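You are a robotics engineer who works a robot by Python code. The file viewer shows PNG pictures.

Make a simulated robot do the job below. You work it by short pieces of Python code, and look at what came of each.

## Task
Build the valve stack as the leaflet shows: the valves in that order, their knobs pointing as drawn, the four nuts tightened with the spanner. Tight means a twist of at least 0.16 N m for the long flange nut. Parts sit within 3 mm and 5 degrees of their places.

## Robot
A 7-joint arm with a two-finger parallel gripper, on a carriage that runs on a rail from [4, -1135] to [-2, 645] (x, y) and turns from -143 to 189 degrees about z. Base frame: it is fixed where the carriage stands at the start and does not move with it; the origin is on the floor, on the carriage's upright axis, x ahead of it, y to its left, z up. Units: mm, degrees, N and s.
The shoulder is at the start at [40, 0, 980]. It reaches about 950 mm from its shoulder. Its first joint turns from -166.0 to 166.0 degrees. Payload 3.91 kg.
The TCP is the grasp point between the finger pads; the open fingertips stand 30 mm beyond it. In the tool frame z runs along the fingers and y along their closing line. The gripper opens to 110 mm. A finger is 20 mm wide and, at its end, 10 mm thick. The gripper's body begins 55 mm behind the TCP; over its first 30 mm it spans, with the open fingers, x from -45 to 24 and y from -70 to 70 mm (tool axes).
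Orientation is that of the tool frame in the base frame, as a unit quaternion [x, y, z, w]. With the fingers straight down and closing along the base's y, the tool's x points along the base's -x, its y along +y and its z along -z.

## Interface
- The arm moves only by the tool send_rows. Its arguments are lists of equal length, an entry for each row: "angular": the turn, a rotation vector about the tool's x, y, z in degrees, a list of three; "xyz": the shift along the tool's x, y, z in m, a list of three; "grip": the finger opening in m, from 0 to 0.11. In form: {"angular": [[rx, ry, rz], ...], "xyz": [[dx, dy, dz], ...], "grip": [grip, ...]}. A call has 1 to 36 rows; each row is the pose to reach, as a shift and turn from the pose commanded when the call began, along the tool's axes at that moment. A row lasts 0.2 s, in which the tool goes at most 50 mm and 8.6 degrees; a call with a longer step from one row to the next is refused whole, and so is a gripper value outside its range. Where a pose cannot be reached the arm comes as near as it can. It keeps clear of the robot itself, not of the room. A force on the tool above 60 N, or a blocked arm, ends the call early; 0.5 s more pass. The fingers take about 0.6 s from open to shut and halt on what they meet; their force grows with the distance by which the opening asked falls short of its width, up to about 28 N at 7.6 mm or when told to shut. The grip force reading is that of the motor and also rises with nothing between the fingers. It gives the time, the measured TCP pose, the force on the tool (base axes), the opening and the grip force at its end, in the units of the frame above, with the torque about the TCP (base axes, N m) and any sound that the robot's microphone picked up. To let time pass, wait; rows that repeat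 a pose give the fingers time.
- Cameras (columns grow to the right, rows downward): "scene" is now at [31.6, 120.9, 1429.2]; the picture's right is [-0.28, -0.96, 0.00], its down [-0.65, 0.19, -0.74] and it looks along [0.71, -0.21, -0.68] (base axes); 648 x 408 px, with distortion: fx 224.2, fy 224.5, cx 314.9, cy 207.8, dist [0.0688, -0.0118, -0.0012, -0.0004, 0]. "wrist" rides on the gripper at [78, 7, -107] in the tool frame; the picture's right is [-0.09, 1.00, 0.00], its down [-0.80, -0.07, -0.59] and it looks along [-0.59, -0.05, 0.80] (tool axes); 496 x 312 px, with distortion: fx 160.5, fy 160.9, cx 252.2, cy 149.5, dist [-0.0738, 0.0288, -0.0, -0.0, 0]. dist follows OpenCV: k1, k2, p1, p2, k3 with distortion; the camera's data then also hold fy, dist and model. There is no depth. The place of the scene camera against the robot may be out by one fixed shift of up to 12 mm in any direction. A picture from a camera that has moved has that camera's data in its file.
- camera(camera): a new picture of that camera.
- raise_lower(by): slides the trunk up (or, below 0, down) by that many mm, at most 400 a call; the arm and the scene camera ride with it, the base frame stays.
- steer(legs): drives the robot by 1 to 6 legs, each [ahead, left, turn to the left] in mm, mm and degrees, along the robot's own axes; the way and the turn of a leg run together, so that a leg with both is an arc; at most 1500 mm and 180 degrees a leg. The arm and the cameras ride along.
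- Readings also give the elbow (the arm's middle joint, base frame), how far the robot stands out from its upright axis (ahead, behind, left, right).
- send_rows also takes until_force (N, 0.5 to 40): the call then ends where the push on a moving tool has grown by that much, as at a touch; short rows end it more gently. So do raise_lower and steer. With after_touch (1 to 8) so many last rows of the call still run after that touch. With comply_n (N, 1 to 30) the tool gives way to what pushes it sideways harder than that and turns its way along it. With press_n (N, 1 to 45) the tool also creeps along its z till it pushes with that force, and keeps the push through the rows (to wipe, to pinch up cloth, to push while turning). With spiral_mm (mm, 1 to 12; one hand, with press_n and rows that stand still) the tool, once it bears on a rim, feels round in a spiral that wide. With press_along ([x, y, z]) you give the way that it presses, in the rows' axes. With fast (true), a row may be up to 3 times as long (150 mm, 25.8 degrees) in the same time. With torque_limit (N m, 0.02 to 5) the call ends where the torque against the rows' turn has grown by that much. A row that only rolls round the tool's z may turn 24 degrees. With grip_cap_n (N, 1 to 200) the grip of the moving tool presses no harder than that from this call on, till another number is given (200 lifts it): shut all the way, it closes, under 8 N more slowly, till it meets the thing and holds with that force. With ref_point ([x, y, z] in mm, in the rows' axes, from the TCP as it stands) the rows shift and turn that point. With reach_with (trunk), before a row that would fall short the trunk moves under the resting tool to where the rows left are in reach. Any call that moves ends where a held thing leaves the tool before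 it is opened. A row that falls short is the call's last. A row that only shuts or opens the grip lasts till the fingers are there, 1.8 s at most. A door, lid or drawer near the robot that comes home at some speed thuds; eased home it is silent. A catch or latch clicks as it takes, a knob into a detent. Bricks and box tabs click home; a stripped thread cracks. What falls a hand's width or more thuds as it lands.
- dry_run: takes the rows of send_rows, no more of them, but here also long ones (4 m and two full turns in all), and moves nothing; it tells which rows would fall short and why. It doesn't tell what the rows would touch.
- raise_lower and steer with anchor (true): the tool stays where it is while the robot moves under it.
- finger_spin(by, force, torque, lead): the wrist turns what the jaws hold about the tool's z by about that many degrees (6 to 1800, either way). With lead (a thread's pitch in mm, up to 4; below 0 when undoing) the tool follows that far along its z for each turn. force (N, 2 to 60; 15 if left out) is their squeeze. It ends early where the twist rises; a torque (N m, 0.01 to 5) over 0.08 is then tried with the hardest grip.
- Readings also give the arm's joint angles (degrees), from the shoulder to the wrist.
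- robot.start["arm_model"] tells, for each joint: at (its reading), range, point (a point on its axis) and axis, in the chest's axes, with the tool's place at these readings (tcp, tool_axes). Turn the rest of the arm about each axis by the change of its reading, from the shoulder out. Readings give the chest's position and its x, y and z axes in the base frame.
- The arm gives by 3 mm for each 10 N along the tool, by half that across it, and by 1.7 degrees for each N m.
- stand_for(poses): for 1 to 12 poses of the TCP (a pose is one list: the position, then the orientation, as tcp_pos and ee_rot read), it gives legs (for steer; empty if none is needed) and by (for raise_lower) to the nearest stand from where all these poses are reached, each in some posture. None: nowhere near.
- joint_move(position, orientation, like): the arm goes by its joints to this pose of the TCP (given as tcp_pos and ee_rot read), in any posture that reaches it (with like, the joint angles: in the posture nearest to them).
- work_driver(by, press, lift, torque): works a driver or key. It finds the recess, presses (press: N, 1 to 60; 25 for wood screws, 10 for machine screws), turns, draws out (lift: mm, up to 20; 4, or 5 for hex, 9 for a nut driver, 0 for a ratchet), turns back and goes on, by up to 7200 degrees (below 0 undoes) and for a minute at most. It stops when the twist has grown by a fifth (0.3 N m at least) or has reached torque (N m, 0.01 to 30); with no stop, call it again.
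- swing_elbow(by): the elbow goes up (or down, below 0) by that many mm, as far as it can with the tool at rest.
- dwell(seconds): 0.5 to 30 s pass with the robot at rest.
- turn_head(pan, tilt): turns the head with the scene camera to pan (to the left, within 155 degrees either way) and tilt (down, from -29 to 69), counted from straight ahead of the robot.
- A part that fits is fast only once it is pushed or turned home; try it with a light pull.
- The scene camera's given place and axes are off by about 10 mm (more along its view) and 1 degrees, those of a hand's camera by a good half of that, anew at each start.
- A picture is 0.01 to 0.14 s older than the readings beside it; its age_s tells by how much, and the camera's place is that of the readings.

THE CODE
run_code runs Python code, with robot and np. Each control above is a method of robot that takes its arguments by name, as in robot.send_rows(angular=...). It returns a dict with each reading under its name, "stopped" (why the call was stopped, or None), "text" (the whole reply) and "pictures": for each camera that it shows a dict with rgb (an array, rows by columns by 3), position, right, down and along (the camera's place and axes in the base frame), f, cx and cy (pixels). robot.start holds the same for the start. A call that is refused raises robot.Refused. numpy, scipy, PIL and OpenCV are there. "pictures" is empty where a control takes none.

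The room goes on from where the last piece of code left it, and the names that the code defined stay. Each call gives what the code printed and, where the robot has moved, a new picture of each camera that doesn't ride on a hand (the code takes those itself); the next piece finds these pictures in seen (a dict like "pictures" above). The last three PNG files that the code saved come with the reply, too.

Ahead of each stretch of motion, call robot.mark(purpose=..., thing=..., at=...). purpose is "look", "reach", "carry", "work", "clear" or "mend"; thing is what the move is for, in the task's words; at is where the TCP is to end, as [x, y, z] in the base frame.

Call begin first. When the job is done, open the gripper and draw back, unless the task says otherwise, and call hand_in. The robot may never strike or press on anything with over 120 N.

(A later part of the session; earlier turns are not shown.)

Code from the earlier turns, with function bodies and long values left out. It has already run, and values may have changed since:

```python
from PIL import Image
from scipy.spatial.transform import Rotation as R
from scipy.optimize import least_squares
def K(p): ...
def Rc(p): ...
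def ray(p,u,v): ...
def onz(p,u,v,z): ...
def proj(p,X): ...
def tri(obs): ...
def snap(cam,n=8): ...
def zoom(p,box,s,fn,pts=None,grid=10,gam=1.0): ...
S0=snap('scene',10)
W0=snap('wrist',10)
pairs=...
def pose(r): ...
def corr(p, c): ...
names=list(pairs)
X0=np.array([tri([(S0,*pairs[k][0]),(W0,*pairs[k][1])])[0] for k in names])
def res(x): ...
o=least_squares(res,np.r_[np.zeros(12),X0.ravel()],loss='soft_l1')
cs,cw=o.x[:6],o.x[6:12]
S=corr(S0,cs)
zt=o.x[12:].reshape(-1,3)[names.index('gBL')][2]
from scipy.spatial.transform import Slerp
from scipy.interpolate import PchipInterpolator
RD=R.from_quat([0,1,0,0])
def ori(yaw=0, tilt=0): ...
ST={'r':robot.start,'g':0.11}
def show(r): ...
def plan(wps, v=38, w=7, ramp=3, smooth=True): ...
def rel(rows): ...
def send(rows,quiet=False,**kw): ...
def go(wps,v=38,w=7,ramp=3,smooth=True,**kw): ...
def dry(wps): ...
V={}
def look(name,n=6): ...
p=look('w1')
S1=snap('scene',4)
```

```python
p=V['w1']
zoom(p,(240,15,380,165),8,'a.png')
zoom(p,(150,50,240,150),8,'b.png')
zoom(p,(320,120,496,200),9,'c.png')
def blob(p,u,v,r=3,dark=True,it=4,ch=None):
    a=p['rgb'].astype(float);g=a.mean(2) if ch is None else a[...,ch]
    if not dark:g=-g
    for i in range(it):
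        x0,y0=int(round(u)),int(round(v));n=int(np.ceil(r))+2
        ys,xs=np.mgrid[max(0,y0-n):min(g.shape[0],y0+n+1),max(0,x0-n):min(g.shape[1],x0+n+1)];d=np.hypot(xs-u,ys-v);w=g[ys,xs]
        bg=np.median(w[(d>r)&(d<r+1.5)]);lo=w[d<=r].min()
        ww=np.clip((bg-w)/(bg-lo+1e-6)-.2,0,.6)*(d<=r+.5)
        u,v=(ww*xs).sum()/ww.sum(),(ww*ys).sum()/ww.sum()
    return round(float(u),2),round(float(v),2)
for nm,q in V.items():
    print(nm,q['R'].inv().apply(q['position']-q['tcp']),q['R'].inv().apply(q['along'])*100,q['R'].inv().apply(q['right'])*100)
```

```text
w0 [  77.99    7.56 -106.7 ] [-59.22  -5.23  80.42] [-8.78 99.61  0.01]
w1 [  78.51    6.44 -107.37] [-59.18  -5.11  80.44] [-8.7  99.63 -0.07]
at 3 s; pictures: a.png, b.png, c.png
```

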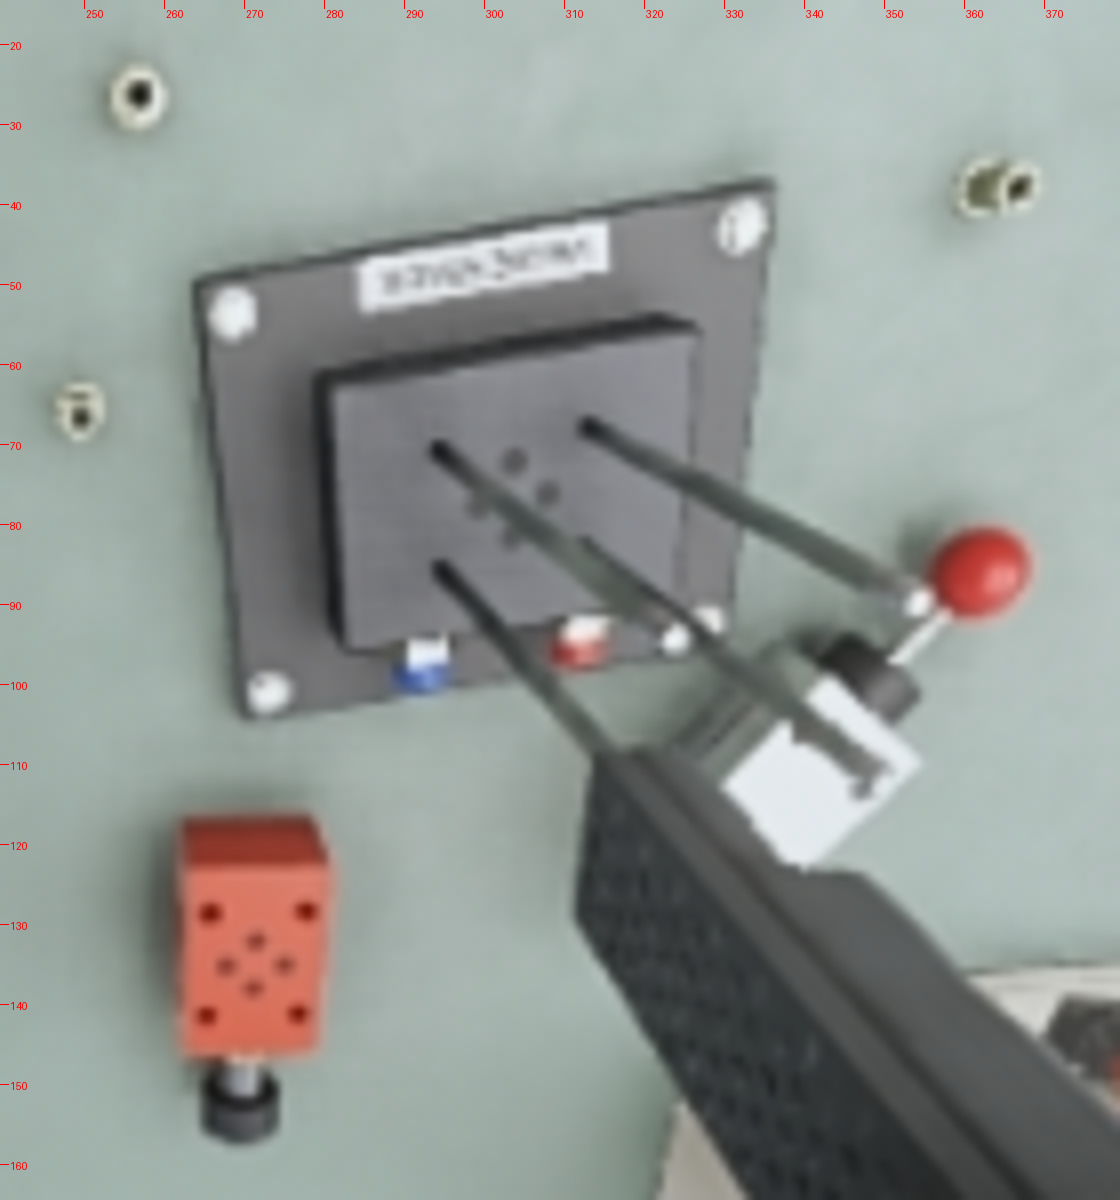

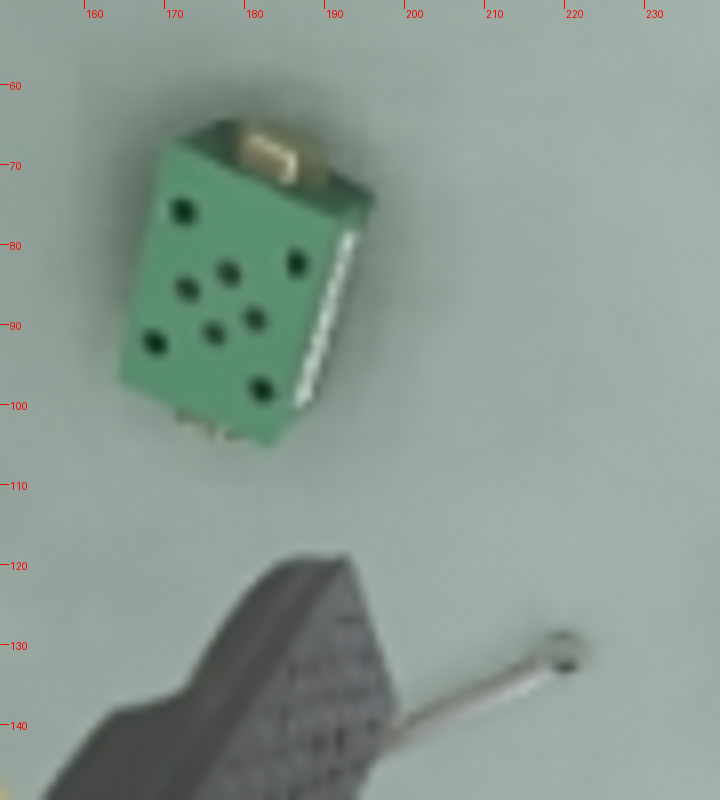

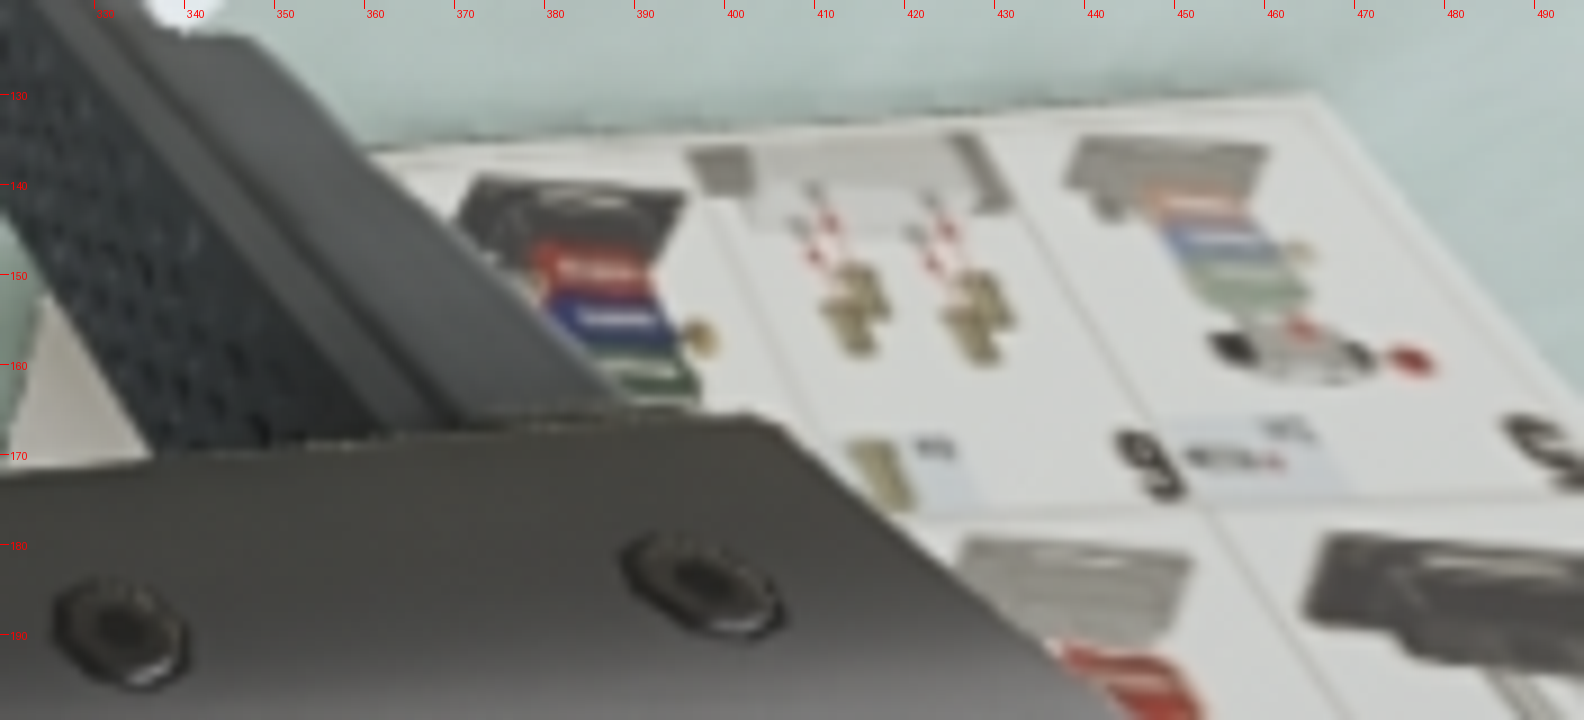

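```python
r=robot.camera(camera='wrist');print({k:v for k,v in r.items() if k!='pictures'}, r['pictures']['wrist']['position'],V['w1']['position'])
V['s0']=S0
OBS=[]   # (view,name,u,v,sigma)
def add(view,d,sig=.4,ref=None):
    for k,(u,v) in d.items():
        if ref is not None: u,v=blob(V[view],u,v,**ref)
        OBS.append((view,k,u,v,sig))
for k,(a,b) in pairs.items():
    if k in('jaw',) or k[0]=='g' or k[:3]=='scr':continue
    OBS.append(('s0',k,*a,.7));OBS.append(('w0',k,*b,.7))
add('s0',{k:pairs[k][0] for k in('gBL','gBR','gFL','gFR')},.25,dict(r=1.8))
add('w0',{k:pairs[k][1] for k in('gBL','gBR','gFR')},.25,dict(r=2.2))
add('w1',{'gFR':(172.4,75.8),'gFL':(186.5,82.3),'gBR':(168.8,92.2),'gBL':(182.1,98)},.2,dict(r=2.5))
add('s0',{'rBL':(292,201.8),'rBR':(300.5,201),'rFR':(301.8,208),'rFL':(292.7,208.8)},.3,dict(r=1.5,ch=0))
add('w1',{'rFR':(265.7,128.5),'rFL':(277.7,128.2),'rBR':(265.2,141.3),'rBL':(276.7,141.1)},.2,dict(r=2.2,ch=0))
add('s0',{'scrFL':(265.3,260.5),'scrFR':(307.5,249.5),'scrBR':(298.8,226),'scrBL':(260.5,235)},.4,dict(r=2.6,dark=False))
add('w0',{'scrFR':(374.3,106.3)},.4,dict(r=3,dark=False))
add('w1',{'scrFL':(332.2,42.5),'scrFR':(268.4,53.5),'scrBR':(273,101)},.4,dict(r=3.6,dark=False))
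add('s0',{'bBL':(191.8,277.3),'bBR':(203.4,270.2),'bFR':(209.8,279.2),'bFL':(198.2,287.1)},.25,dict(r=2.2))
add('w1',{'bBR':(430,27.7),'bBL':(455.3,12.3)},.4,dict(r=5))
add('w1',{'tipFL':(354.2,89.8),'tipFR':(323.8,94.2),'footFL':(312.9,67.6),'footFR':(294.2,70.6),'ball':(362,86),'n2':(366.8,37.8),'n3':(256.8,26.2),'n4':(249.4,66.3),'ring':(219.8,131),'blkFL':(326.6,55.6),'blkFR':(281,62.8),'plFL':(336.2,37.3),'plFR':(264.3,50.2)},.6)
GROUPS=[['n1','n2','n3','n4'],['scrFL','scrFR','scrBL','scrBR'],['tipFL','tipFR','tipBL','tipBR'],['gBL','gBR','gFL','gFR','rBL','rBR','rFL','rFR'],['bBL','bBR','bFL','bFR'],['wh1','wh2','wh3'],['footFL','footFR','blkFL','blkFR']]
PT={k:X for k,X in zip(names,o.x[12:].reshape(-1,3))}
VERT=[('tipFL','footFL'),('tipFR','footFR')]
def ba(verbose=True,vs=(.25,.06)):
    global cs,cw,CV
    nm=sorted({o_[1] for o_ in OBS});vw=sorted({o_[0] for o_ in OBS});wv=[v for v in vw if v[0]!='s']
    for k in nm:
        if k not in PT:
            ob=[(corr(V[a],cs if a[0]=='s' else cw),u,v) for a,b,u,v,s in OBS if b==k]
            PT[k]=tri(ob)[0] if len(ob)>1 else onz(*ob[0],850)
    ix={k:i for i,k in enumerate(nm)}
    by={v:([ix[b] for a,b,_,_,_ in OBS if a==v],np.array([(u,w) for a,b,u,w,s in OBS if a==v]),np.array([s for a,b,u,w,s in OBS if a==v])) for v in vw}
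    n0=12+6*len(wv)
    def rs(x,split=False):
        X=x[n0:].reshape(-1,3);r=[];d={}
        for v in vw:
            c=x[:6] if v[0]=='s' else x[6:12]+x[12+6*wv.index(v):18+6*wv.index(v)]
            i,uv,s=by[v];e=proj(corr(V[v],c),X[i])-uv;d[v]=e;r.append((e/s[:,None]).ravel())
        if split:return d
        r+=[x[:6]/[9,9,12,.8,.8,.8],x[6:12]/[4,4,5,.45,.45,.45],(x[12:n0].reshape(-1,6)/([vs[0]]*3+[vs[1]]*3)).ravel()]
        for g in GROUPS:
            z=np.array([X[ix[k],2] for k in g if k in ix])
            if len(z)>1:r.append((z-z.mean())/.2)
        for a,b in VERT:r.append((X[ix[a]]-X[ix[b]])[:2]/.3)
        r.append((X-np.array([PT[k] for k in nm])).ravel()/300)
        return np.concatenate(r)
    o=least_squares(rs,np.r_[cs,cw,np.zeros(n0-12),np.array([PT[k] for k in nm]).ravel()],loss='soft_l1',f_scale=2)
    cs,cw=o.x[:6],o.x[6:12];CV={v:o.x[12+6*i:18+6*i] for i,v in enumerate(wv)}
    for k,X in zip(nm,o.x[n0:].reshape(-1,3)):PT[k]=X
    sd=np.sqrt(np.diag(np.linalg.inv(o.jac.T@o.jac)))
    print('cs',cs,'cw',cw,'sd',sd[6:12],'cost',o.cost,len(o.fun))
    d=rs(o.x,True)
    for v in vw:print(v,'rms',np.sqrt((d[v]**2).mean()).round(2),CV.get(v,''),[(nm[i],e.round(1).tolist()) for i,e in zip(by[v][0],d[v]) if np.hypot(*e)>1.2])
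    if verbose:
        for i,k in enumerate(nm):
            if verbose is True or any(k.startswith(t) for t in verbose):print(k,PT[k],sd[n0+3*i:n0+3*i+3])
def C(v): return corr(V[v],cs if v[0]=='s' else cw+CV.get(v,0))
ba()
```

```text
{'stopped': None, 'text': 'taken', 'taken': ''} [ 412.9  -15.  1227.5] [ 412.9  -15.  1227.5]
cs [ -5.06   5.17 -14.72  -0.83   0.81   0.85] cw [-1.58  1.17  1.75  0.04  0.6   0.28] sd [3.79 3.76 4.8  0.22 0.14 0.15] cost 43.39105094762736 332
s0 rms 0.46  [('rFR', [-2.5, 0.1]), ('rFL', [2.5, -0.1])]
w0 rms 0.26 [ 0.    0.02  0.01  0.01 -0.01  0.06] []
w1 rms 0.14 [-0.01 -0.01 -0.   -0.01  0.02 -0.05] []
bBL [442.56 359.08 849.69] [4.56 4.66 4.97]
bBR [456.88 330.45 849.69] [4.55 4.56 4.97]
bFL [406.36 340.7  849.69] [4.63 4.6  4.97]
bFR [420.92 311.99 849.69] [4.62 4.5  4.97]
ball [554.33 239.06 832.5 ] [4.76 4.75 5.7 ]
blkFL [473.11 136.76 849.22] [4.47 4.19 4.96]
blkFR [472.81  40.41 849.21] [4.45 4.09 4.96]
footFL [492.5  109.64 849.22] [4.31 3.98 4.96]
footFR [492.72  69.01 849.22] [4.29 3.94 4.96]
gBL [ 511.08 -196.93  847.65] [4.32 3.96 4.61]
gBR [ 492.39 -222.7   847.66] [4.33 3.97 4.61]
gFL [ 478.61 -172.71  847.64] [4.33 3.97 4.61]
gFR [ 459.57 -199.18  847.6 ] [4.34 3.97 4.61]
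n1 [381.22 242.44 827.78] [4.68 4.62 4.93]
n2 [454.27 228.38 827.78] [4.55 4.4  4.93]
n3 [401.18  -0.26 827.77] [4.48 4.11 4.93]
n4 [472.58 -27.44 827.78] [4.51 4.11 4.93]
plFL [445.14 167.55 817.69] [4.55 4.42 5.44]
plFR [446.83  10.29 815.61] [4.52 4.17 5.43]
rBL [672.59  18.45 847.62] [4.4  4.   4.61]
rBR [667.38 -15.11 847.63] [4.39 3.97 4.61]
rFL [631.88  24.09 847.62] [4.36 4.01 4.61]
rFR [627.06  -9.37 847.65] [4.35 3.99 4.61]
ring [ 631.89 -142.54  813.33] [5.07 4.21 6.05]
scrBL [563.63 159.13 821.71] [4.97 4.37 4.86]
scrBR [565.57  20.34 821.72] [4.56 4.1  4.86]
scrFL [453.74 158.87 821.71] [4.48 4.2  4.86]
scrFR [454.49  19.2  821.7 ] [4.43 4.06 4.85]
tipBL [ 523.92  108.25 1017.36] [4.59 4.2  4.67]
tipBR [ 523.84   68.   1017.37] [4.59 4.15 4.67]
tipFL [ 492.48  109.66 1017.4 ] [4.3  3.97 4.67]
tipFR [ 492.7    69.05 1017.38] [4.28 3.93 4.67]
wh1 [592.42 183.05 848.95] [5.06 4.68 5.26]
wh2 [620.17 154.04 848.95] [5.16 4.64 5.26]
wh3 [643.35 177.01 848.95] [5.25 4.71 5.26]
at 3 s; pictures: none, as the robot has not moved
```

```python
OBS[:]=[o_ for o_ in OBS if not(o_[0]=='s0' and o_[1] in('rFR','rFL'))]
def tcam(c=None):
    p=dict(W0);p['position']=np.array([78.,7.,-107.]);p['right']=np.array([-.0874,.9962,0]);p['along']=np.array([-.592,-.0519,.8043]);p['down']=np.cross(p['along'],p['right'])
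    return corr(p,cw if c is None else c)
ims=[]
for v in('w0','w1'):
    w=V[v]['open']/2
    pts=np.array([(sx*10,sy*w,z) for sy in(-1,1) for sx in(1,-1) for z in (30,0,-20)])
    uv=proj(tcam(),pts);print(v,uv[::3].tolist(),proj(tcam(np.zeros(6)),pts)[::3])
    ims+=[zoom(V[v],(160,105,210,185),9,None,uv,gam=.6),zoom(V[v],(300,98,350,178),9,None,uv,gam=.6)]
def cat(ims,fn,cols=None):
    cols=cols or len(ims);w=max(i.width for i in ims);h=max(i.height for i in ims)
    o=Image.new('RGB',(w*cols,h*((len(ims)+cols-1)//cols)))
    for k,i in enumerate(ims):o.paste(i,(w*(k%cols),h*(k//cols)))
    o.save(fn)
cat(ims,'a.png')
```

```text
w0 [[193.5845020546027, 124.9221346645278], [199.32663787240062, 142.30653689922255], [310.0841302238756, 115.24507910063086], [307.63852131538914, 133.80458201019093]] [[194.56 126.11]
 [200.21 143.18]
 [309.77 116.94]
 [307.4  135.25]]
w1 [[198.19970490247243, 124.49813324735373], [203.63638246549203, 141.9542697841872], [305.19980516282726, 115.60842429006554], [303.1017195757771, 134.14617513718397]] [[199.1  125.71]
 [204.45 142.85]
 [304.9  117.29]
 [302.88 135.57]]
at 3 s; pictures: a.png
```

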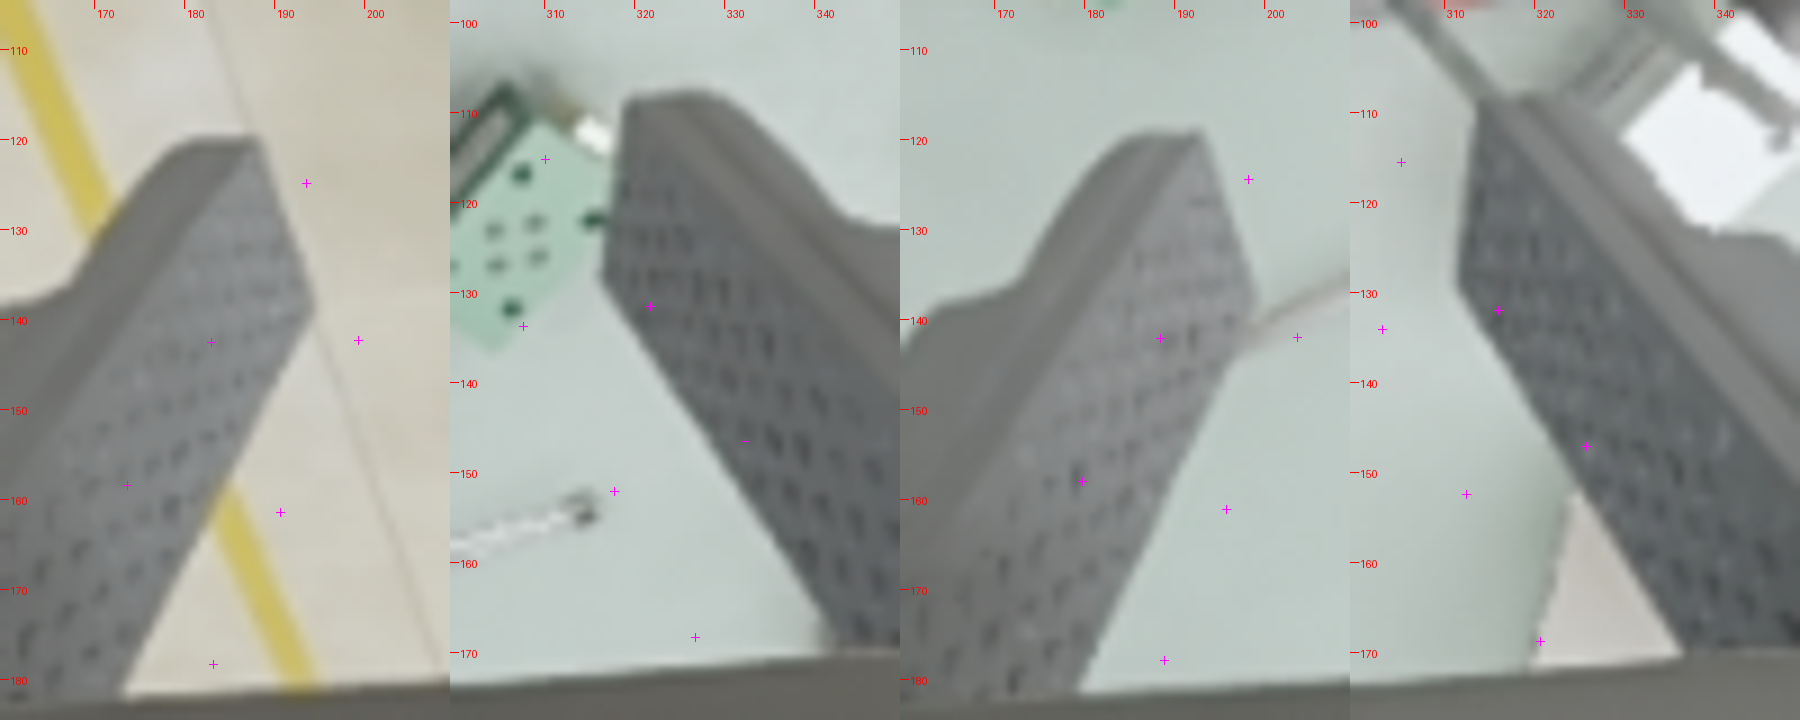

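```python
FING=[(109.9,[(188.2,119.4),(194.7,138.8),(318.7,108.3),(316.0,128.5)]),(100.8,[(193.1,118.9),(199.4,138.3),(313.6,108.7),(311.2,129.2)])]
for w,uv in FING:
    for c in (cw,np.zeros(6)):
        def rs(x):
            pts=[(x[0],-w/2+x[3],x[2]),(x[1],-w/2+x[3],x[2]),(x[0],w/2+x[3],x[2]),(x[1],w/2+x[3],x[2])]
            return (proj(tcam(c),pts)-uv).ravel()
        o2=least_squares(rs,[10,-10,30,0]);print(w,o2.x,o2.fun)
ba(False)
V['s1']=S1
p=V['w1'];print(p['tcp'],p['position']-p['R'].apply([78,7,-107]))
pts=[p['tcp']+p['R'].apply((sx*10,sy*50.4,z)) for sy in(-1,1) for sx in(1,-1) for z in (30,20,0,-55)]
zoom(S1,(280,100,360,190),12,'a.png',proj(C('s1'),pts),gam=.7)
```

```text
109.9 [21.51  2.29 17.83  2.29] [-0.03 -0.01 -0.   -0.38  0.29  0.07 -0.29  0.31]
109.9 [23.42  4.21 17.07  2.25] [-0.05 -0.18 -0.01 -0.62  0.28  0.23 -0.25  0.54]
100.8 [21.76  2.48 17.29  2.35] [ 0.03 -0.   -0.04 -0.14  0.25  0.03 -0.26  0.11]
100.8 [23.67  4.39 16.52  2.36] [ 0.   -0.16 -0.05 -0.36  0.24  0.18 -0.23  0.32]
cs [ -4.96   5.54 -15.01  -0.8    0.8    0.85] cw [-1.52  1.26  1.84  0.05  0.59  0.28] sd [3.78 3.78 4.81 0.22 0.15 0.15] cost 15.63544271971358 328
s0 rms 0.19  []
w0 rms 0.25 [ 0.    0.02  0.01  0.01 -0.01  0.06] []
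w1 rms 0.13 [-0.01 -0.01 -0.   -0.01  0.02 -0.05] []
[ 490.3  -27.  1119.8] [ 489.75  -27.52 1120.17]
at 3 s; pictures: a.png
```

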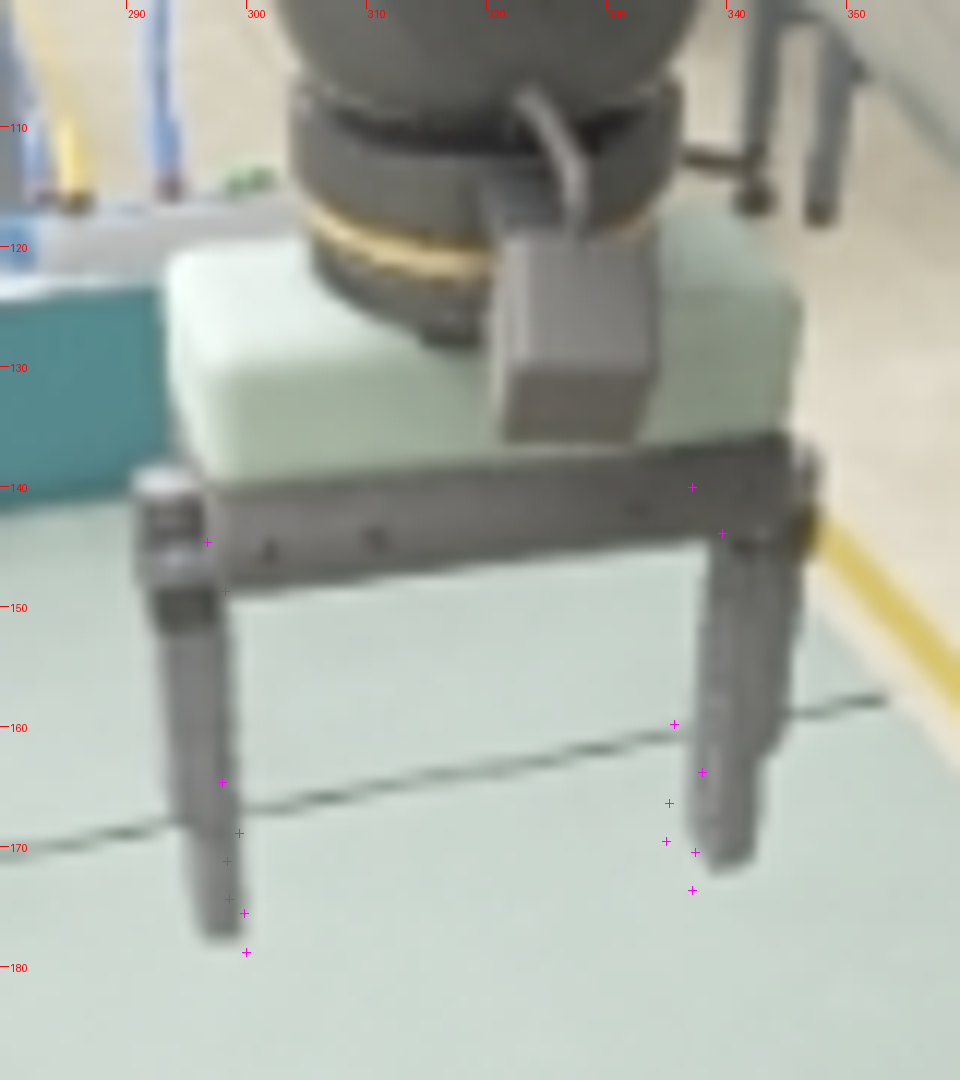

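```python
FPAR=np.zeros(3)  # gap offset, tip z offset, half width offset
def fpts(w,f):
    h=(w+f[0])/2;z=30+f[1];a=10+f[2]
    return np.array([(a,-h,z),(-a,-h,z),(a,h,z),(-a,h,z)])
def ba(verbose=True,vs=(.25,.06)):
    global cs,cw,CV,FPAR
    nm=sorted({o_[1] for o_ in OBS});vw=sorted({o_[0] for o_ in OBS});wv=[v for v in vw if v[0]!='s']
    for k in nm:
        if k not in PT:
            ob=[(corr(V[a],cs if a[0]=='s' else cw),u,v) for a,b,u,v,s in OBS if b==k]
            PT[k]=tri(ob)[0] if len(ob)>1 else onz(*ob[0],850)
    ix={k:i for i,k in enumerate(nm)}
    by={v:([ix[b] for a,b,_,_,_ in OBS if a==v],np.array([(u,w) for a,b,u,w,s in OBS if a==v]),np.array([s for a,b,u,w,s in OBS if a==v])) for v in vw}
    n0=15+6*len(wv)
    P0=np.array([PT[k] for k in nm])
    def rs(x,split=False):
        X=x[n0:].reshape(-1,3);r=[];d={}
        for v in vw:
            c=x[:6] if v[0]=='s' else x[6:12]+x[15+6*wv.index(v):21+6*wv.index(v)]
            i,uv,s=by[v];e=proj(corr(V[v],c),X[i])-uv;d[v]=e;r.append((e/s[:,None]).ravel())
        if split:return d
        r+=[x[:6]/[9,9,18,.8,.8,.8],x[6:12]/[5,5,12,.5,.5,.5],x[12:15]/[2.5,2,.5],(x[15:n0].reshape(-1,6)/([vs[0]]*3+[vs[1]]*3)).ravel()]
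        tc=tcam(x[6:12])
        for w,uv in FING:r.append((proj(tc,fpts(w,x[12:15]))-uv).ravel()/.5)
        for g in GROUPS:
            z=np.array([X[ix[k],2] for k in g if k in ix])
            if len(z)>1:r.append((z-z.mean())/.2)
        for a,b in VERT:r.append((X[ix[a]]-X[ix[b]])[:2]/.3)
        r.append((X-P0).ravel()/300)
        return np.concatenate(r)
    o=least_squares(rs,np.r_[cs,cw,FPAR,np.zeros(n0-15),P0.ravel()],loss='soft_l1',f_scale=2)
    cs,cw,FPAR=o.x[:6],o.x[6:12],o.x[12:15];CV={v:o.x[15+6*i:21+6*i] for i,v in enumerate(wv)}
    for k,X in zip(nm,o.x[n0:].reshape(-1,3)):PT[k]=X
    sd=np.sqrt(np.diag(np.linalg.inv(o.jac.T@o.jac)))
    print('cs',cs,'cw',cw,'sd',sd[6:12],'F',FPAR,'cost',round(o.cost,1),len(o.fun),'cam in tool',tcam()['position'])
    d=rs(o.x,True)
    for v in vw:print(v,'rms',np.sqrt((d[v]**2).mean()).round(2),CV.get(v,''),[(nm[i],e.round(1).tolist()) for i,e in zip(by[v][0],d[v]) if np.hypot(*e)>1.2])
    if verbose:
        for i,k in enumerate(nm):
            if verbose is True or any(k.startswith(t) for t in verbose):print(k,PT[k],sd[n0+3*i:n0+3*i+3])
ba(['r','tip','foot'])
def vpose(t):
    q=[PT[t+k] for k in('BL','BR','FL','FR')];c=np.mean(q,0);d=q[0]+q[1]-q[2]-q[3];e=q[0]+q[2]-q[1]-q[3]
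    a1=np.degrees(np.arctan2(d[1],d[0]));a2=np.degrees(np.arctan2(-e[0],e[1]))
    return c,(a1*1.6+a2)/2.6,np.linalg.norm(d)/2,np.linalg.norm(e)/2
print(vpose('r'))
c,a,_,_=vpose('r')
robot.mark(purpose='reach',thing='red valve',at=[c[0],c[1],c[2]+5])
go([((600,-15,1070),ori(-6.5),0.088),((c[0],c[1],c[2]+110),ori(a),0.075)])
p=look('w2');zoom(p,(0,0,496,200),3,'a.png',grid=20)
zoom(p,(190,10,330,160),7,'b.png',proj(corr(p,cw),[PT['r'+k] for k in('BL','BR','FL','FR')]))
```

```text
cs [-5.2   5.13  0.36 -0.83  0.82  0.9 ] cw [-2.83  4.18 16.61  0.11  0.57  0.34] sd [0.45 1.31 3.27 0.21 0.14 0.11] F [ 1.72 -0.14 -0.19] cost 17.3 347 cam in tool [ 65.07   3.02 -96.13]
s0 rms 0.19  []
w0 rms 0.25 [ 0.   -0.01  0.    0.02 -0.01  0.05] []
w1 rms 0.13 [-0.01  0.01 -0.01 -0.02  0.02 -0.06] []
footFL [503.16 106.51 839.44] [1.71 1.21 3.89]
footFR [503.33  65.91 839.44] [1.69 1.05 3.89]
rBL [682.57  15.23 837.97] [2.1  1.17 3.37]
rBR [677.33 -18.25 837.98] [2.08 1.11 3.37]
rFL [641.8   20.33 837.98] [1.98 1.13 3.37]
rFR [637.19 -11.94 837.98] [1.96 1.09 3.37]
ring [ 641.78 -145.42  803.65] [3.27 1.78 5.13]
tipBL [ 534.64  105.06 1007.35] [2.42 1.95 3.51]
tipBR [ 534.5    64.84 1007.36] [2.45 1.86 3.51]
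tipFL [ 503.15  106.52 1007.38] [1.69 1.19 3.5 ]
tipFR [ 503.31   65.94 1007.37] [1.67 1.03 3.5 ]
(array([659.72,   1.34, 837.98]), np.float64(-8.214621239552498), np.float64(40.85892733790428), np.float64(33.2365453487516))
{'t': 5.6, 'stopped': None, 'tcp_pos': [659.5, 2.8, 946.0], 'ee_rot': [0.071, 0.997, 0.0, 0.003], 'wrist_force': [-0.8, 0.1, 0.4], 'moment': [-0.01, 0.01, 0.01], 'gripper_width': 74.5, 'grip_force': 0.0, 'joint angles': [-3.6, 39.5, -5.7, 72.3, 3.8, 68.1, 6.0]}
   ["joints allow a turn about the tool's z of: [190.0, -200.0]"]
   meas-cmd [-0.22  1.46 -1.98] [-0.02 -0.34  0.07]
at 6 s; pictures: scene, a.png, b.png
```

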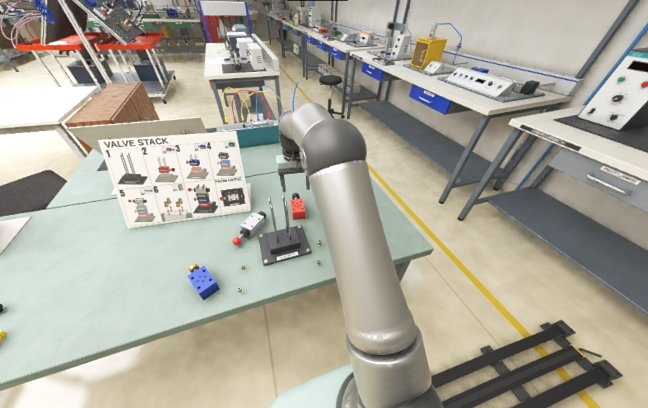

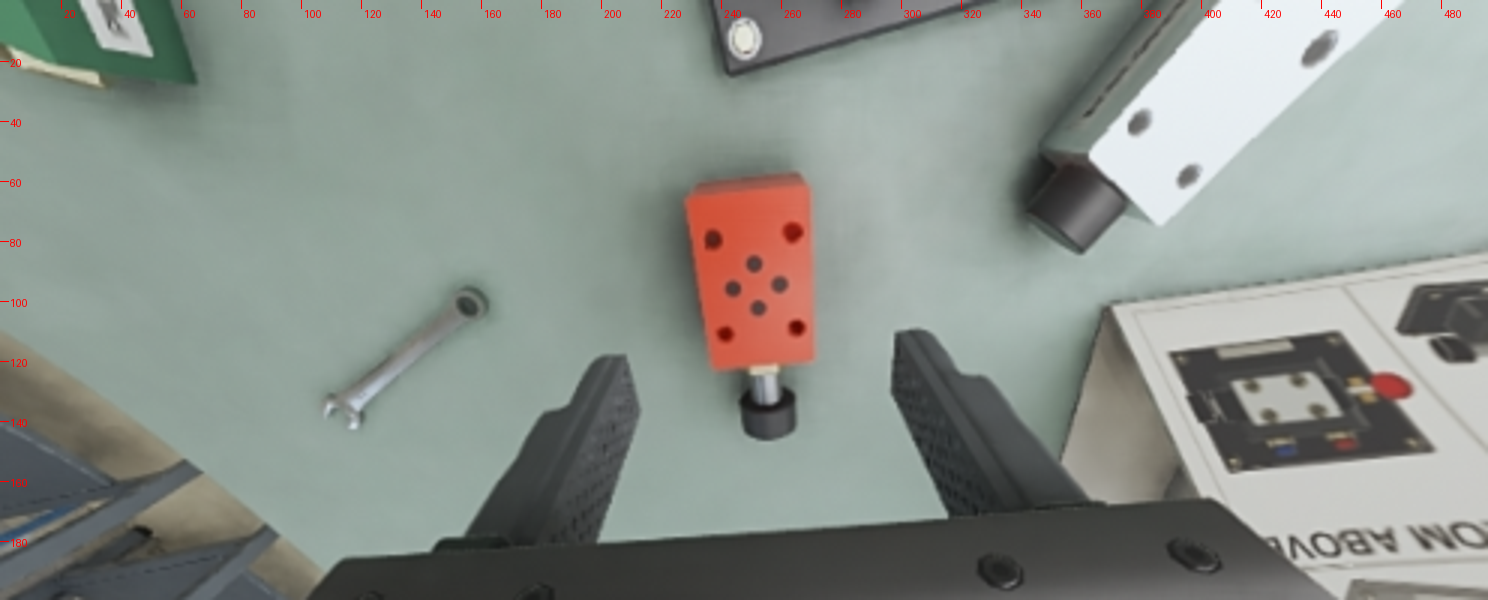

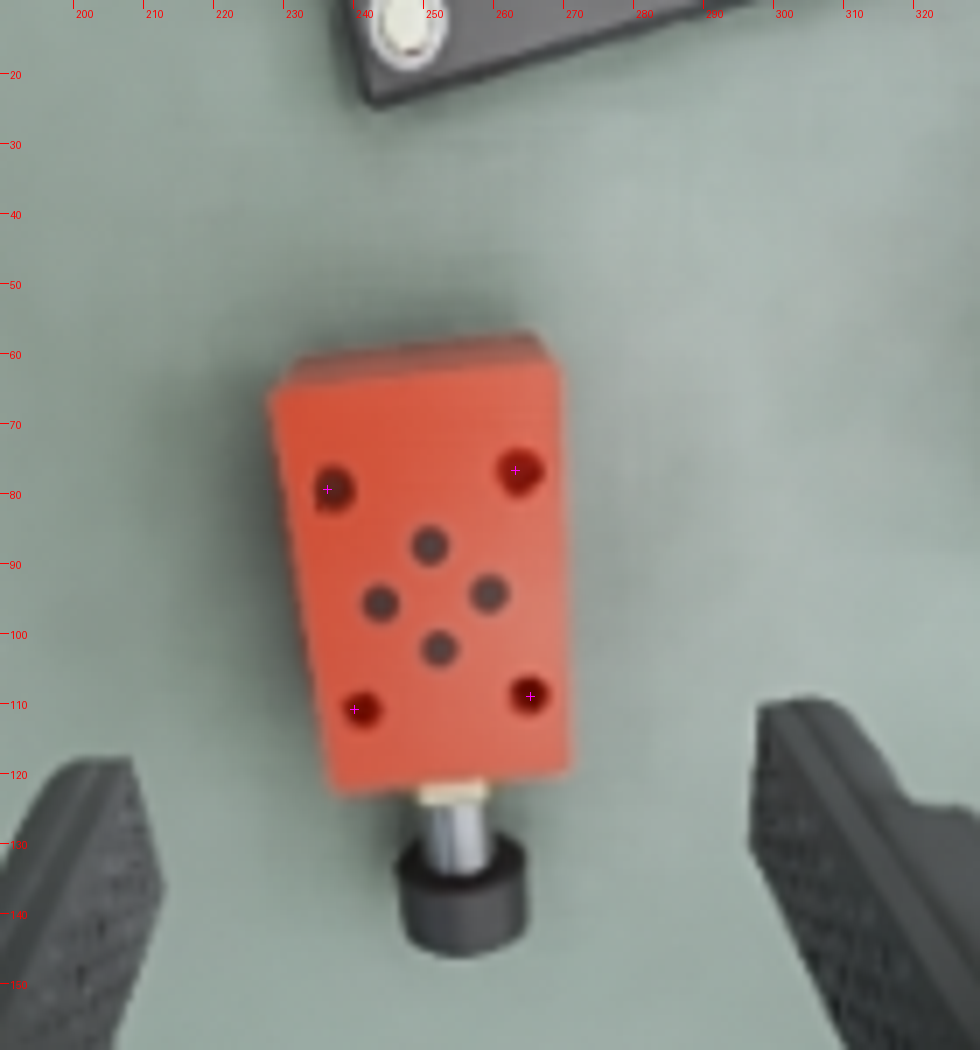

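```python
def blob(p,u,v,r=3,dark=True,it=4,ch=None,sat=.5):
    a=p['rgb'].astype(float);g=a.mean(2) if ch is None else a[...,ch]
    if not dark:g=-g
    for i in range(it):
        x0,y0=int(round(u)),int(round(v));n=int(np.ceil(r))+2
        ys,xs=np.mgrid[max(0,y0-n):min(g.shape[0],y0+n+1),max(0,x0-n):min(g.shape[1],x0+n+1)];d=np.hypot(xs-u,ys-v);w=g[ys,xs]
        bg=np.median(w[(d>r)&(d<r+1.5)]);lo=np.percentile(w[d<=r],8)
        ww=np.clip((bg-w)/(bg-lo+1e-6)-.15,0,sat)*(d<=r+.5)
        u,v=(ww*xs).sum()/ww.sum(),(ww*ys).sum()/ww.sum()
    return round(float(u),2),round(float(v),2)
add('w2',{'rFR':(237.2,79.3),'rFL':(263.8,76.8),'rBR':(241.3,110.8),'rBL':(265.1,108.8)},.2,dict(r=4.3,ch=0))
add('w2',{'rpF':(251,87.4),'rpR':(243.8,95.7),'rpL':(259.4,94.2),'rpB':(252.3,102.1)},.15,dict(r=3.6,ch=0))
add('w1',{'rpF':(271.4,132),'rpR':(267.7,135.1),'rpL':(275,134.9),'rpB':(271.1,137.9)},.25,dict(r=1.6,ch=0))
add('w2',{'scrBR':(247.7,12.5)},.7)
add('w2',{'wh2':(379.3,40.3),'wh3':(395.5,58),'wh4':(439.3,16)},.4,dict(r=5.5))
add('s0',{'wh4':(244.2,222.5)},.4,dict(r=1.8))
add('w2',{'ring':(156.3,100.8)},.8)
GROUPS[3]+=['rpF','rpR','rpL','rpB'];GROUPS[5]+=['wh4']
FING.append((74.5,[(208.3,117.5),(213.2,136.7),(297.7,110.2),(296.3,130.2)]))
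ba(['r','tip','wh'])
print(vpose('r'))
p=C('w2');c=vpose('r')[0]
print([onz(p,*q,c[2])-c for q in[(227.8,65.3),(269.8,61.3),(271.2,119.3),(236.8,123)]])
print('bottom edge',[ (z,onz(p,232,60.8,z)[:2]-c[:2],onz(p,266,56.8,z)[:2]-c[:2]) for z in (c[2]-36,c[2]-40,c[2]-44)])
print('knob',onz(p,246,135,c[2]-20)-c,onz(p,265,133,c[2]-20)-c,onz(p,256,146,c[2]-8)-c)
for nm,q in V.items():
    if nm[0]=='w':print(nm,q['R'].inv().apply(q['position']-q['tcp']))
```

```text
cs [-4.8   5.23  0.21 -0.86  0.75  0.88] cw [-2.88  4.1  17.36  0.12  0.6   0.33] sd [0.32 1.23 2.43 0.14 0.1  0.11] F [ 1.12 -0.14 -0.31] cost 21.3 417 cam in tool [ 64.7    2.94 -95.48]
s0 rms 0.19  []
w0 rms 0.25 [-0.03 -0.01  0.02  0.02 -0.03  0.05] []
w1 rms 0.13 [ 0.07  0.01  0.02 -0.02  0.05 -0.05] []
w2 rms 0.08 [-0.04  0.   -0.03  0.   -0.01 -0.  ] []
rBL [683.02  15.11 836.63] [1.06 0.51 2.67]
rBR [678.38 -17.15 836.6 ] [1.06 0.52 2.67]
rFL [642.71  20.91 836.62] [1.01 0.49 2.67]
rFR [638.03 -11.09 836.61] [1.01 0.48 2.67]
ring [ 643.91 -145.48  801.3 ] [1.57 1.47 3.45]
rpB [670.1    0.21 836.62] [1.03 0.47 2.67]
rpF [651.26   2.89 836.62] [1.01 0.46 2.67]
rpL [662.14  11.46 836.63] [1.02 0.47 2.67]
rpR [659.28  -8.28 836.63] [1.02 0.47 2.67]
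tipBL [ 535.22  105.59 1006.33] [2.1  1.83 2.84]
tipBR [ 535.08   65.31 1006.34] [2.14 1.77 2.84]
tipFL [ 503.62  107.02 1006.36] [1.22 1.02 2.84]
tipFR [ 503.8    66.36 1006.35] [1.2  0.88 2.84]
wh1 [603.99 180.95 837.29] [2.57 2.16 3.02]
wh2 [632.95 151.95 837.28] [1.13 1.2  3.02]
wh3 [655.64 174.94 837.29] [1.22 1.36 3.02]
wh4 [626.76 203.57 837.29] [1.13 1.54 3.01]
(array([660.53,   1.95, 836.61]), np.float64(-8.320619456262744), np.float64(40.763715921287044), np.float64(32.46897190167594))
[array([-40.3 , -19.18,   0.  ]), array([-33.17,  28.96,   0.  ]), array([39.62, 18.44,  0.  ]), array([ 33.87, -29.99,   0.  ])]
bottom edge [(np.float64(800.6146897214714), array([-40.08, -17.64]), array([-34.25,  27.76])), (np.float64(796.6146897214714), array([-39.68, -18.15]), array([-33.75,  28.  ])), (np.float64(792.6146897214714), array([-39.28, -18.66]), array([-33.26,  28.25]))]
knob [ 67.93 -25.75 -20.  ] [ 71.52   5.19 -20.  ] [ 84.89 -13.12  -8.  ]
w0 [  77.99    7.56 -106.7 ]
w1 [  78.51    6.44 -107.37]
w2 [  76.87    7.33 -107.26]
at 6 s; pictures: none, as the robot has not moved
```

```python
TC0=tcam(np.zeros(6));RTC=R.from_matrix(Rc(TC0))
def campose(p=None):
    if p is None:p=robot.camera(camera='wrist')['pictures']['wrist']
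    q=R.from_matrix(Rc(p))*RTC.inv();return np.array(p['position'])-q.apply(TC0['position']),q
def sync():
    ST['p'],ST['R']=campose()
def rep():
    p,q=campose();print('   cam-cmd',p-ST['p'],np.degrees((q*ST['R'].inv()).as_rotvec()),'tcp',p)
rep();sync()
c,a,_,_=vpose('r')
u=np.array([np.cos(np.radians(a)),np.sin(np.radians(a)),0])
g=c+3*u+[0,0,6]
go([(g,ori(a),0.068)],v=30);rep()
p=look('w3');zoom(p,(170,40,340,190),6,'a.png',proj(corr(p,cw),[PT['r'+k] for k in('BL','BR','FL','FR')]))
```

```text
cam-cmd [ 0.73  1.32 -1.81] [-0.07 -0.26 -0.1 ] tcp [660.46   2.66 946.17]
{'t': 7.6, 'stopped': None, 'tcp_pos': [661.2, 0.5, 842.1], 'ee_rot': [0.073, 0.997, 0.001, -0.003], 'wrist_force': [1.1, 0.4, 0.3], 'moment': [0.03, -0.01, 0.03], 'gripper_width': 68.6, 'grip_force': 0.1, 'joint angles': [-3.0, 46.8, -5.0, 76.7, 4.5, 57.1, 5.4]}
   ["joints allow a turn about the tool's z of: [190.0, -210.0]"]
   meas-cmd [-2.3  -1.01 -0.51] [ 0.14  0.33 -0.05]
   cam-cmd [-0.95 -1.3  -1.15] [ 0.12  0.38 -0.  ] tcp [662.56   0.21 841.46]
at 8 s; pictures: scene, a.png
```

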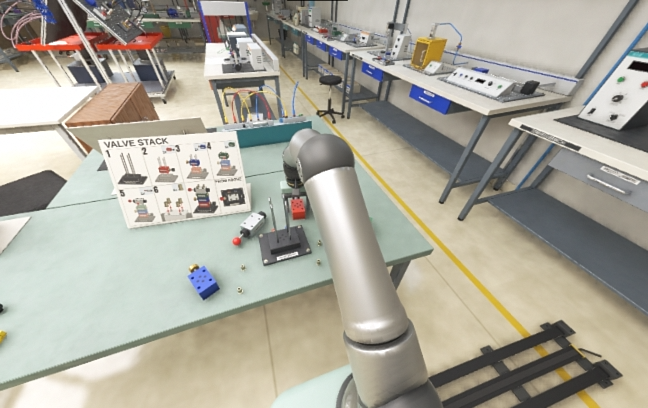

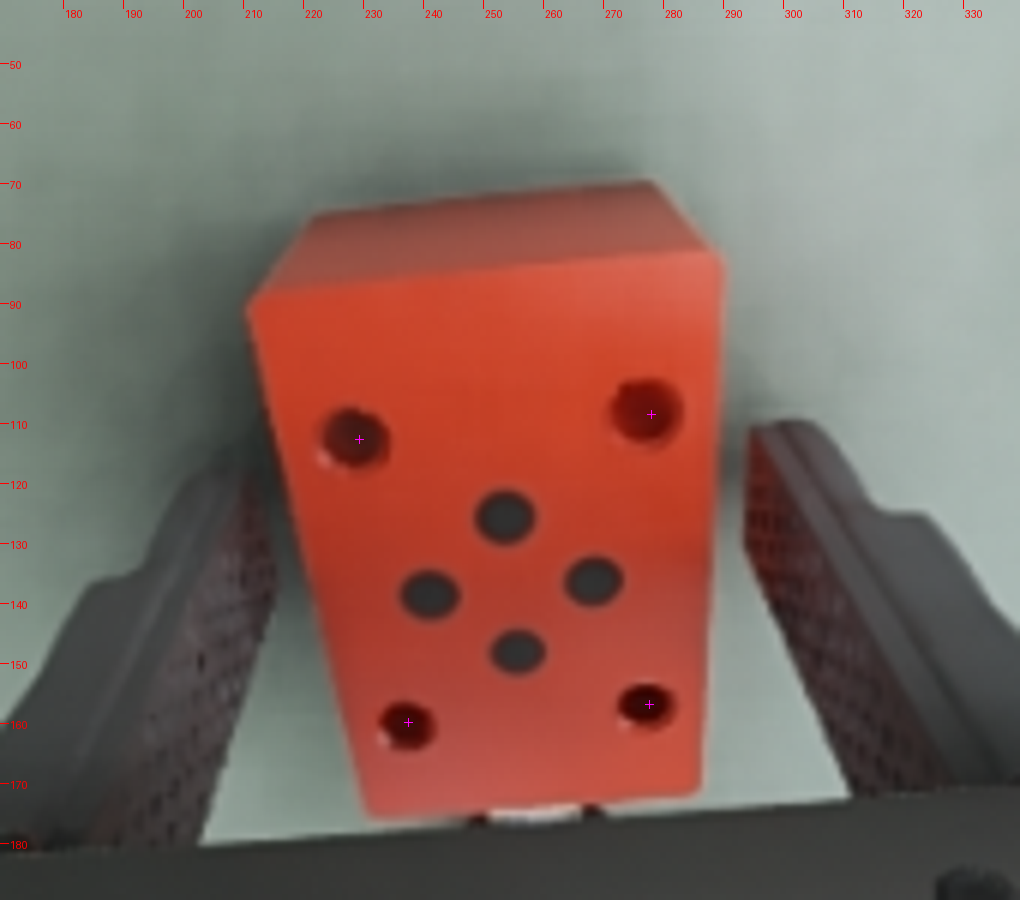

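```python
add('w3',{'rpF':(253.5,125.6),'rpR':(241,138.5),'rpL':(268.3,136.2),'rpB':(255.8,148)},.15,dict(r=6.3,ch=0))
add('w3',{'rFR':(228.6,112.3),'rFL':(277.2,107.8),'rBR':(237.3,160.3),'rBL':(277,157)},.5,dict(r=7,ch=0))
ba(['rp'],vs=(.4,.12))
def blend(k=.4):
    p,q=campose();ST['p']=ST['p']+k*(p-ST['p']);ST['R']=R.from_rotvec(k*(q*ST['R'].inv()).as_rotvec())*ST['R']
blend(.6)
def grip(g,**kw): return send([(ST['p'],ST['R'],g)],**kw)
grip(0.036);rep()
look('w3g')
g0=ST['p'].copy()
robot.mark(purpose='carry',thing='red valve',at=g0.tolist())
go([(g0+[0,0,14],ori(-14),None),(g0+[0,0,18],ori(-50),None),(g0+[0,0,10],ori(-90),None)],v=12,w=7.5);rep()
p=look('w4');cat([zoom(V['w3g'],(170,40,340,190),5,None),zoom(p,(170,40,340,190),5,None)],'a.png');zoom(p,(0,0,496,200),3,'b.png',grid=20)
```

```text
cs [-4.6   5.1   1.36 -0.84  0.76  0.84] cw [-2.77  4.11 17.37  0.12  0.56  0.32] sd [0.38 1.22 2.43 0.14 0.13 0.12] F [ 1.1  -0.15 -0.31] cost 21.5 439 cam in tool [ 64.67   3.05 -95.47]
s0 rms 0.19  []
w0 rms 0.22 [ 0.    0.03 -0.01  0.02 -0.01  0.12] []
w1 rms 0.13 [ 0.03  0.01  0.05 -0.04  0.07 -0.12] []
w2 rms 0.07 [-0.15  0.03 -0.16  0.   -0.04 -0.02] []
w3 rms 0.16 [ 0.1  -0.05  0.12  0.02  0.01  0.02] []
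rpB [669.86  -0.   837.31] [1.07 0.43 2.67]
rpF [650.97   2.7  837.27] [1.02 0.41 2.67]
rpL [661.88  11.22 837.3 ] [1.05 0.42 2.67]
rpR [659.04  -8.59 837.32] [1.04 0.43 2.67]
{'t': 8.2, 'stopped': None, 'tcp_pos': [661.1, 0.6, 842.1], 'ee_rot': [0.072, 0.997, 0.001, -0.003], 'wrist_force': [-0.8, -0.4, -0.5], 'moment': [0.11, -0.08, 0.0], 'gripper_width': 47.9, 'grip_force': 28.3, 'joint angles': [-3.0, 46.7, -5.0, 76.8, 4.5, 57.1, 5.3]}
   ['mean force: [0.06, 0.18, 0.2]', "joints allow a turn about the tool's z of: [190.0, -210.0]"]
   meas-cmd [-1.84 -0.13  0.18] [0.06 0.11 0.06]
   cam-cmd [-0.43 -0.4  -0.35] [0.1  0.13 0.02] tcp [662.5    0.34 841.57]
{'t': 11.4, 'stopped': None, 'tcp_pos': [662.6, -0.4, 855.2], 'ee_rot': [0.708, 0.706, 0.001, -0.001], 'wrist_force': [-0.5, -0.4, -5.7], 'moment': [0.04, -0.01, 0.01], 'gripper_width': 48.1, 'grip_force': 28.0, 'joint angles': [-13.8, 47.4, -23.0, 76.9, 19.6, 59.4, 77.5]}
   ["joints allow a turn about the tool's z of: [110.0, -290.0]"]
   meas-cmd [-0.34 -1.13  3.28] [ 0.16  0.   -0.16]
   cam-cmd [-1.73 -1.57  2.43] [ 0.03 -0.07 -0.09] tcp [661.2   -0.84 854.36]
at 11 s; pictures: scene, a.png, b.png
```

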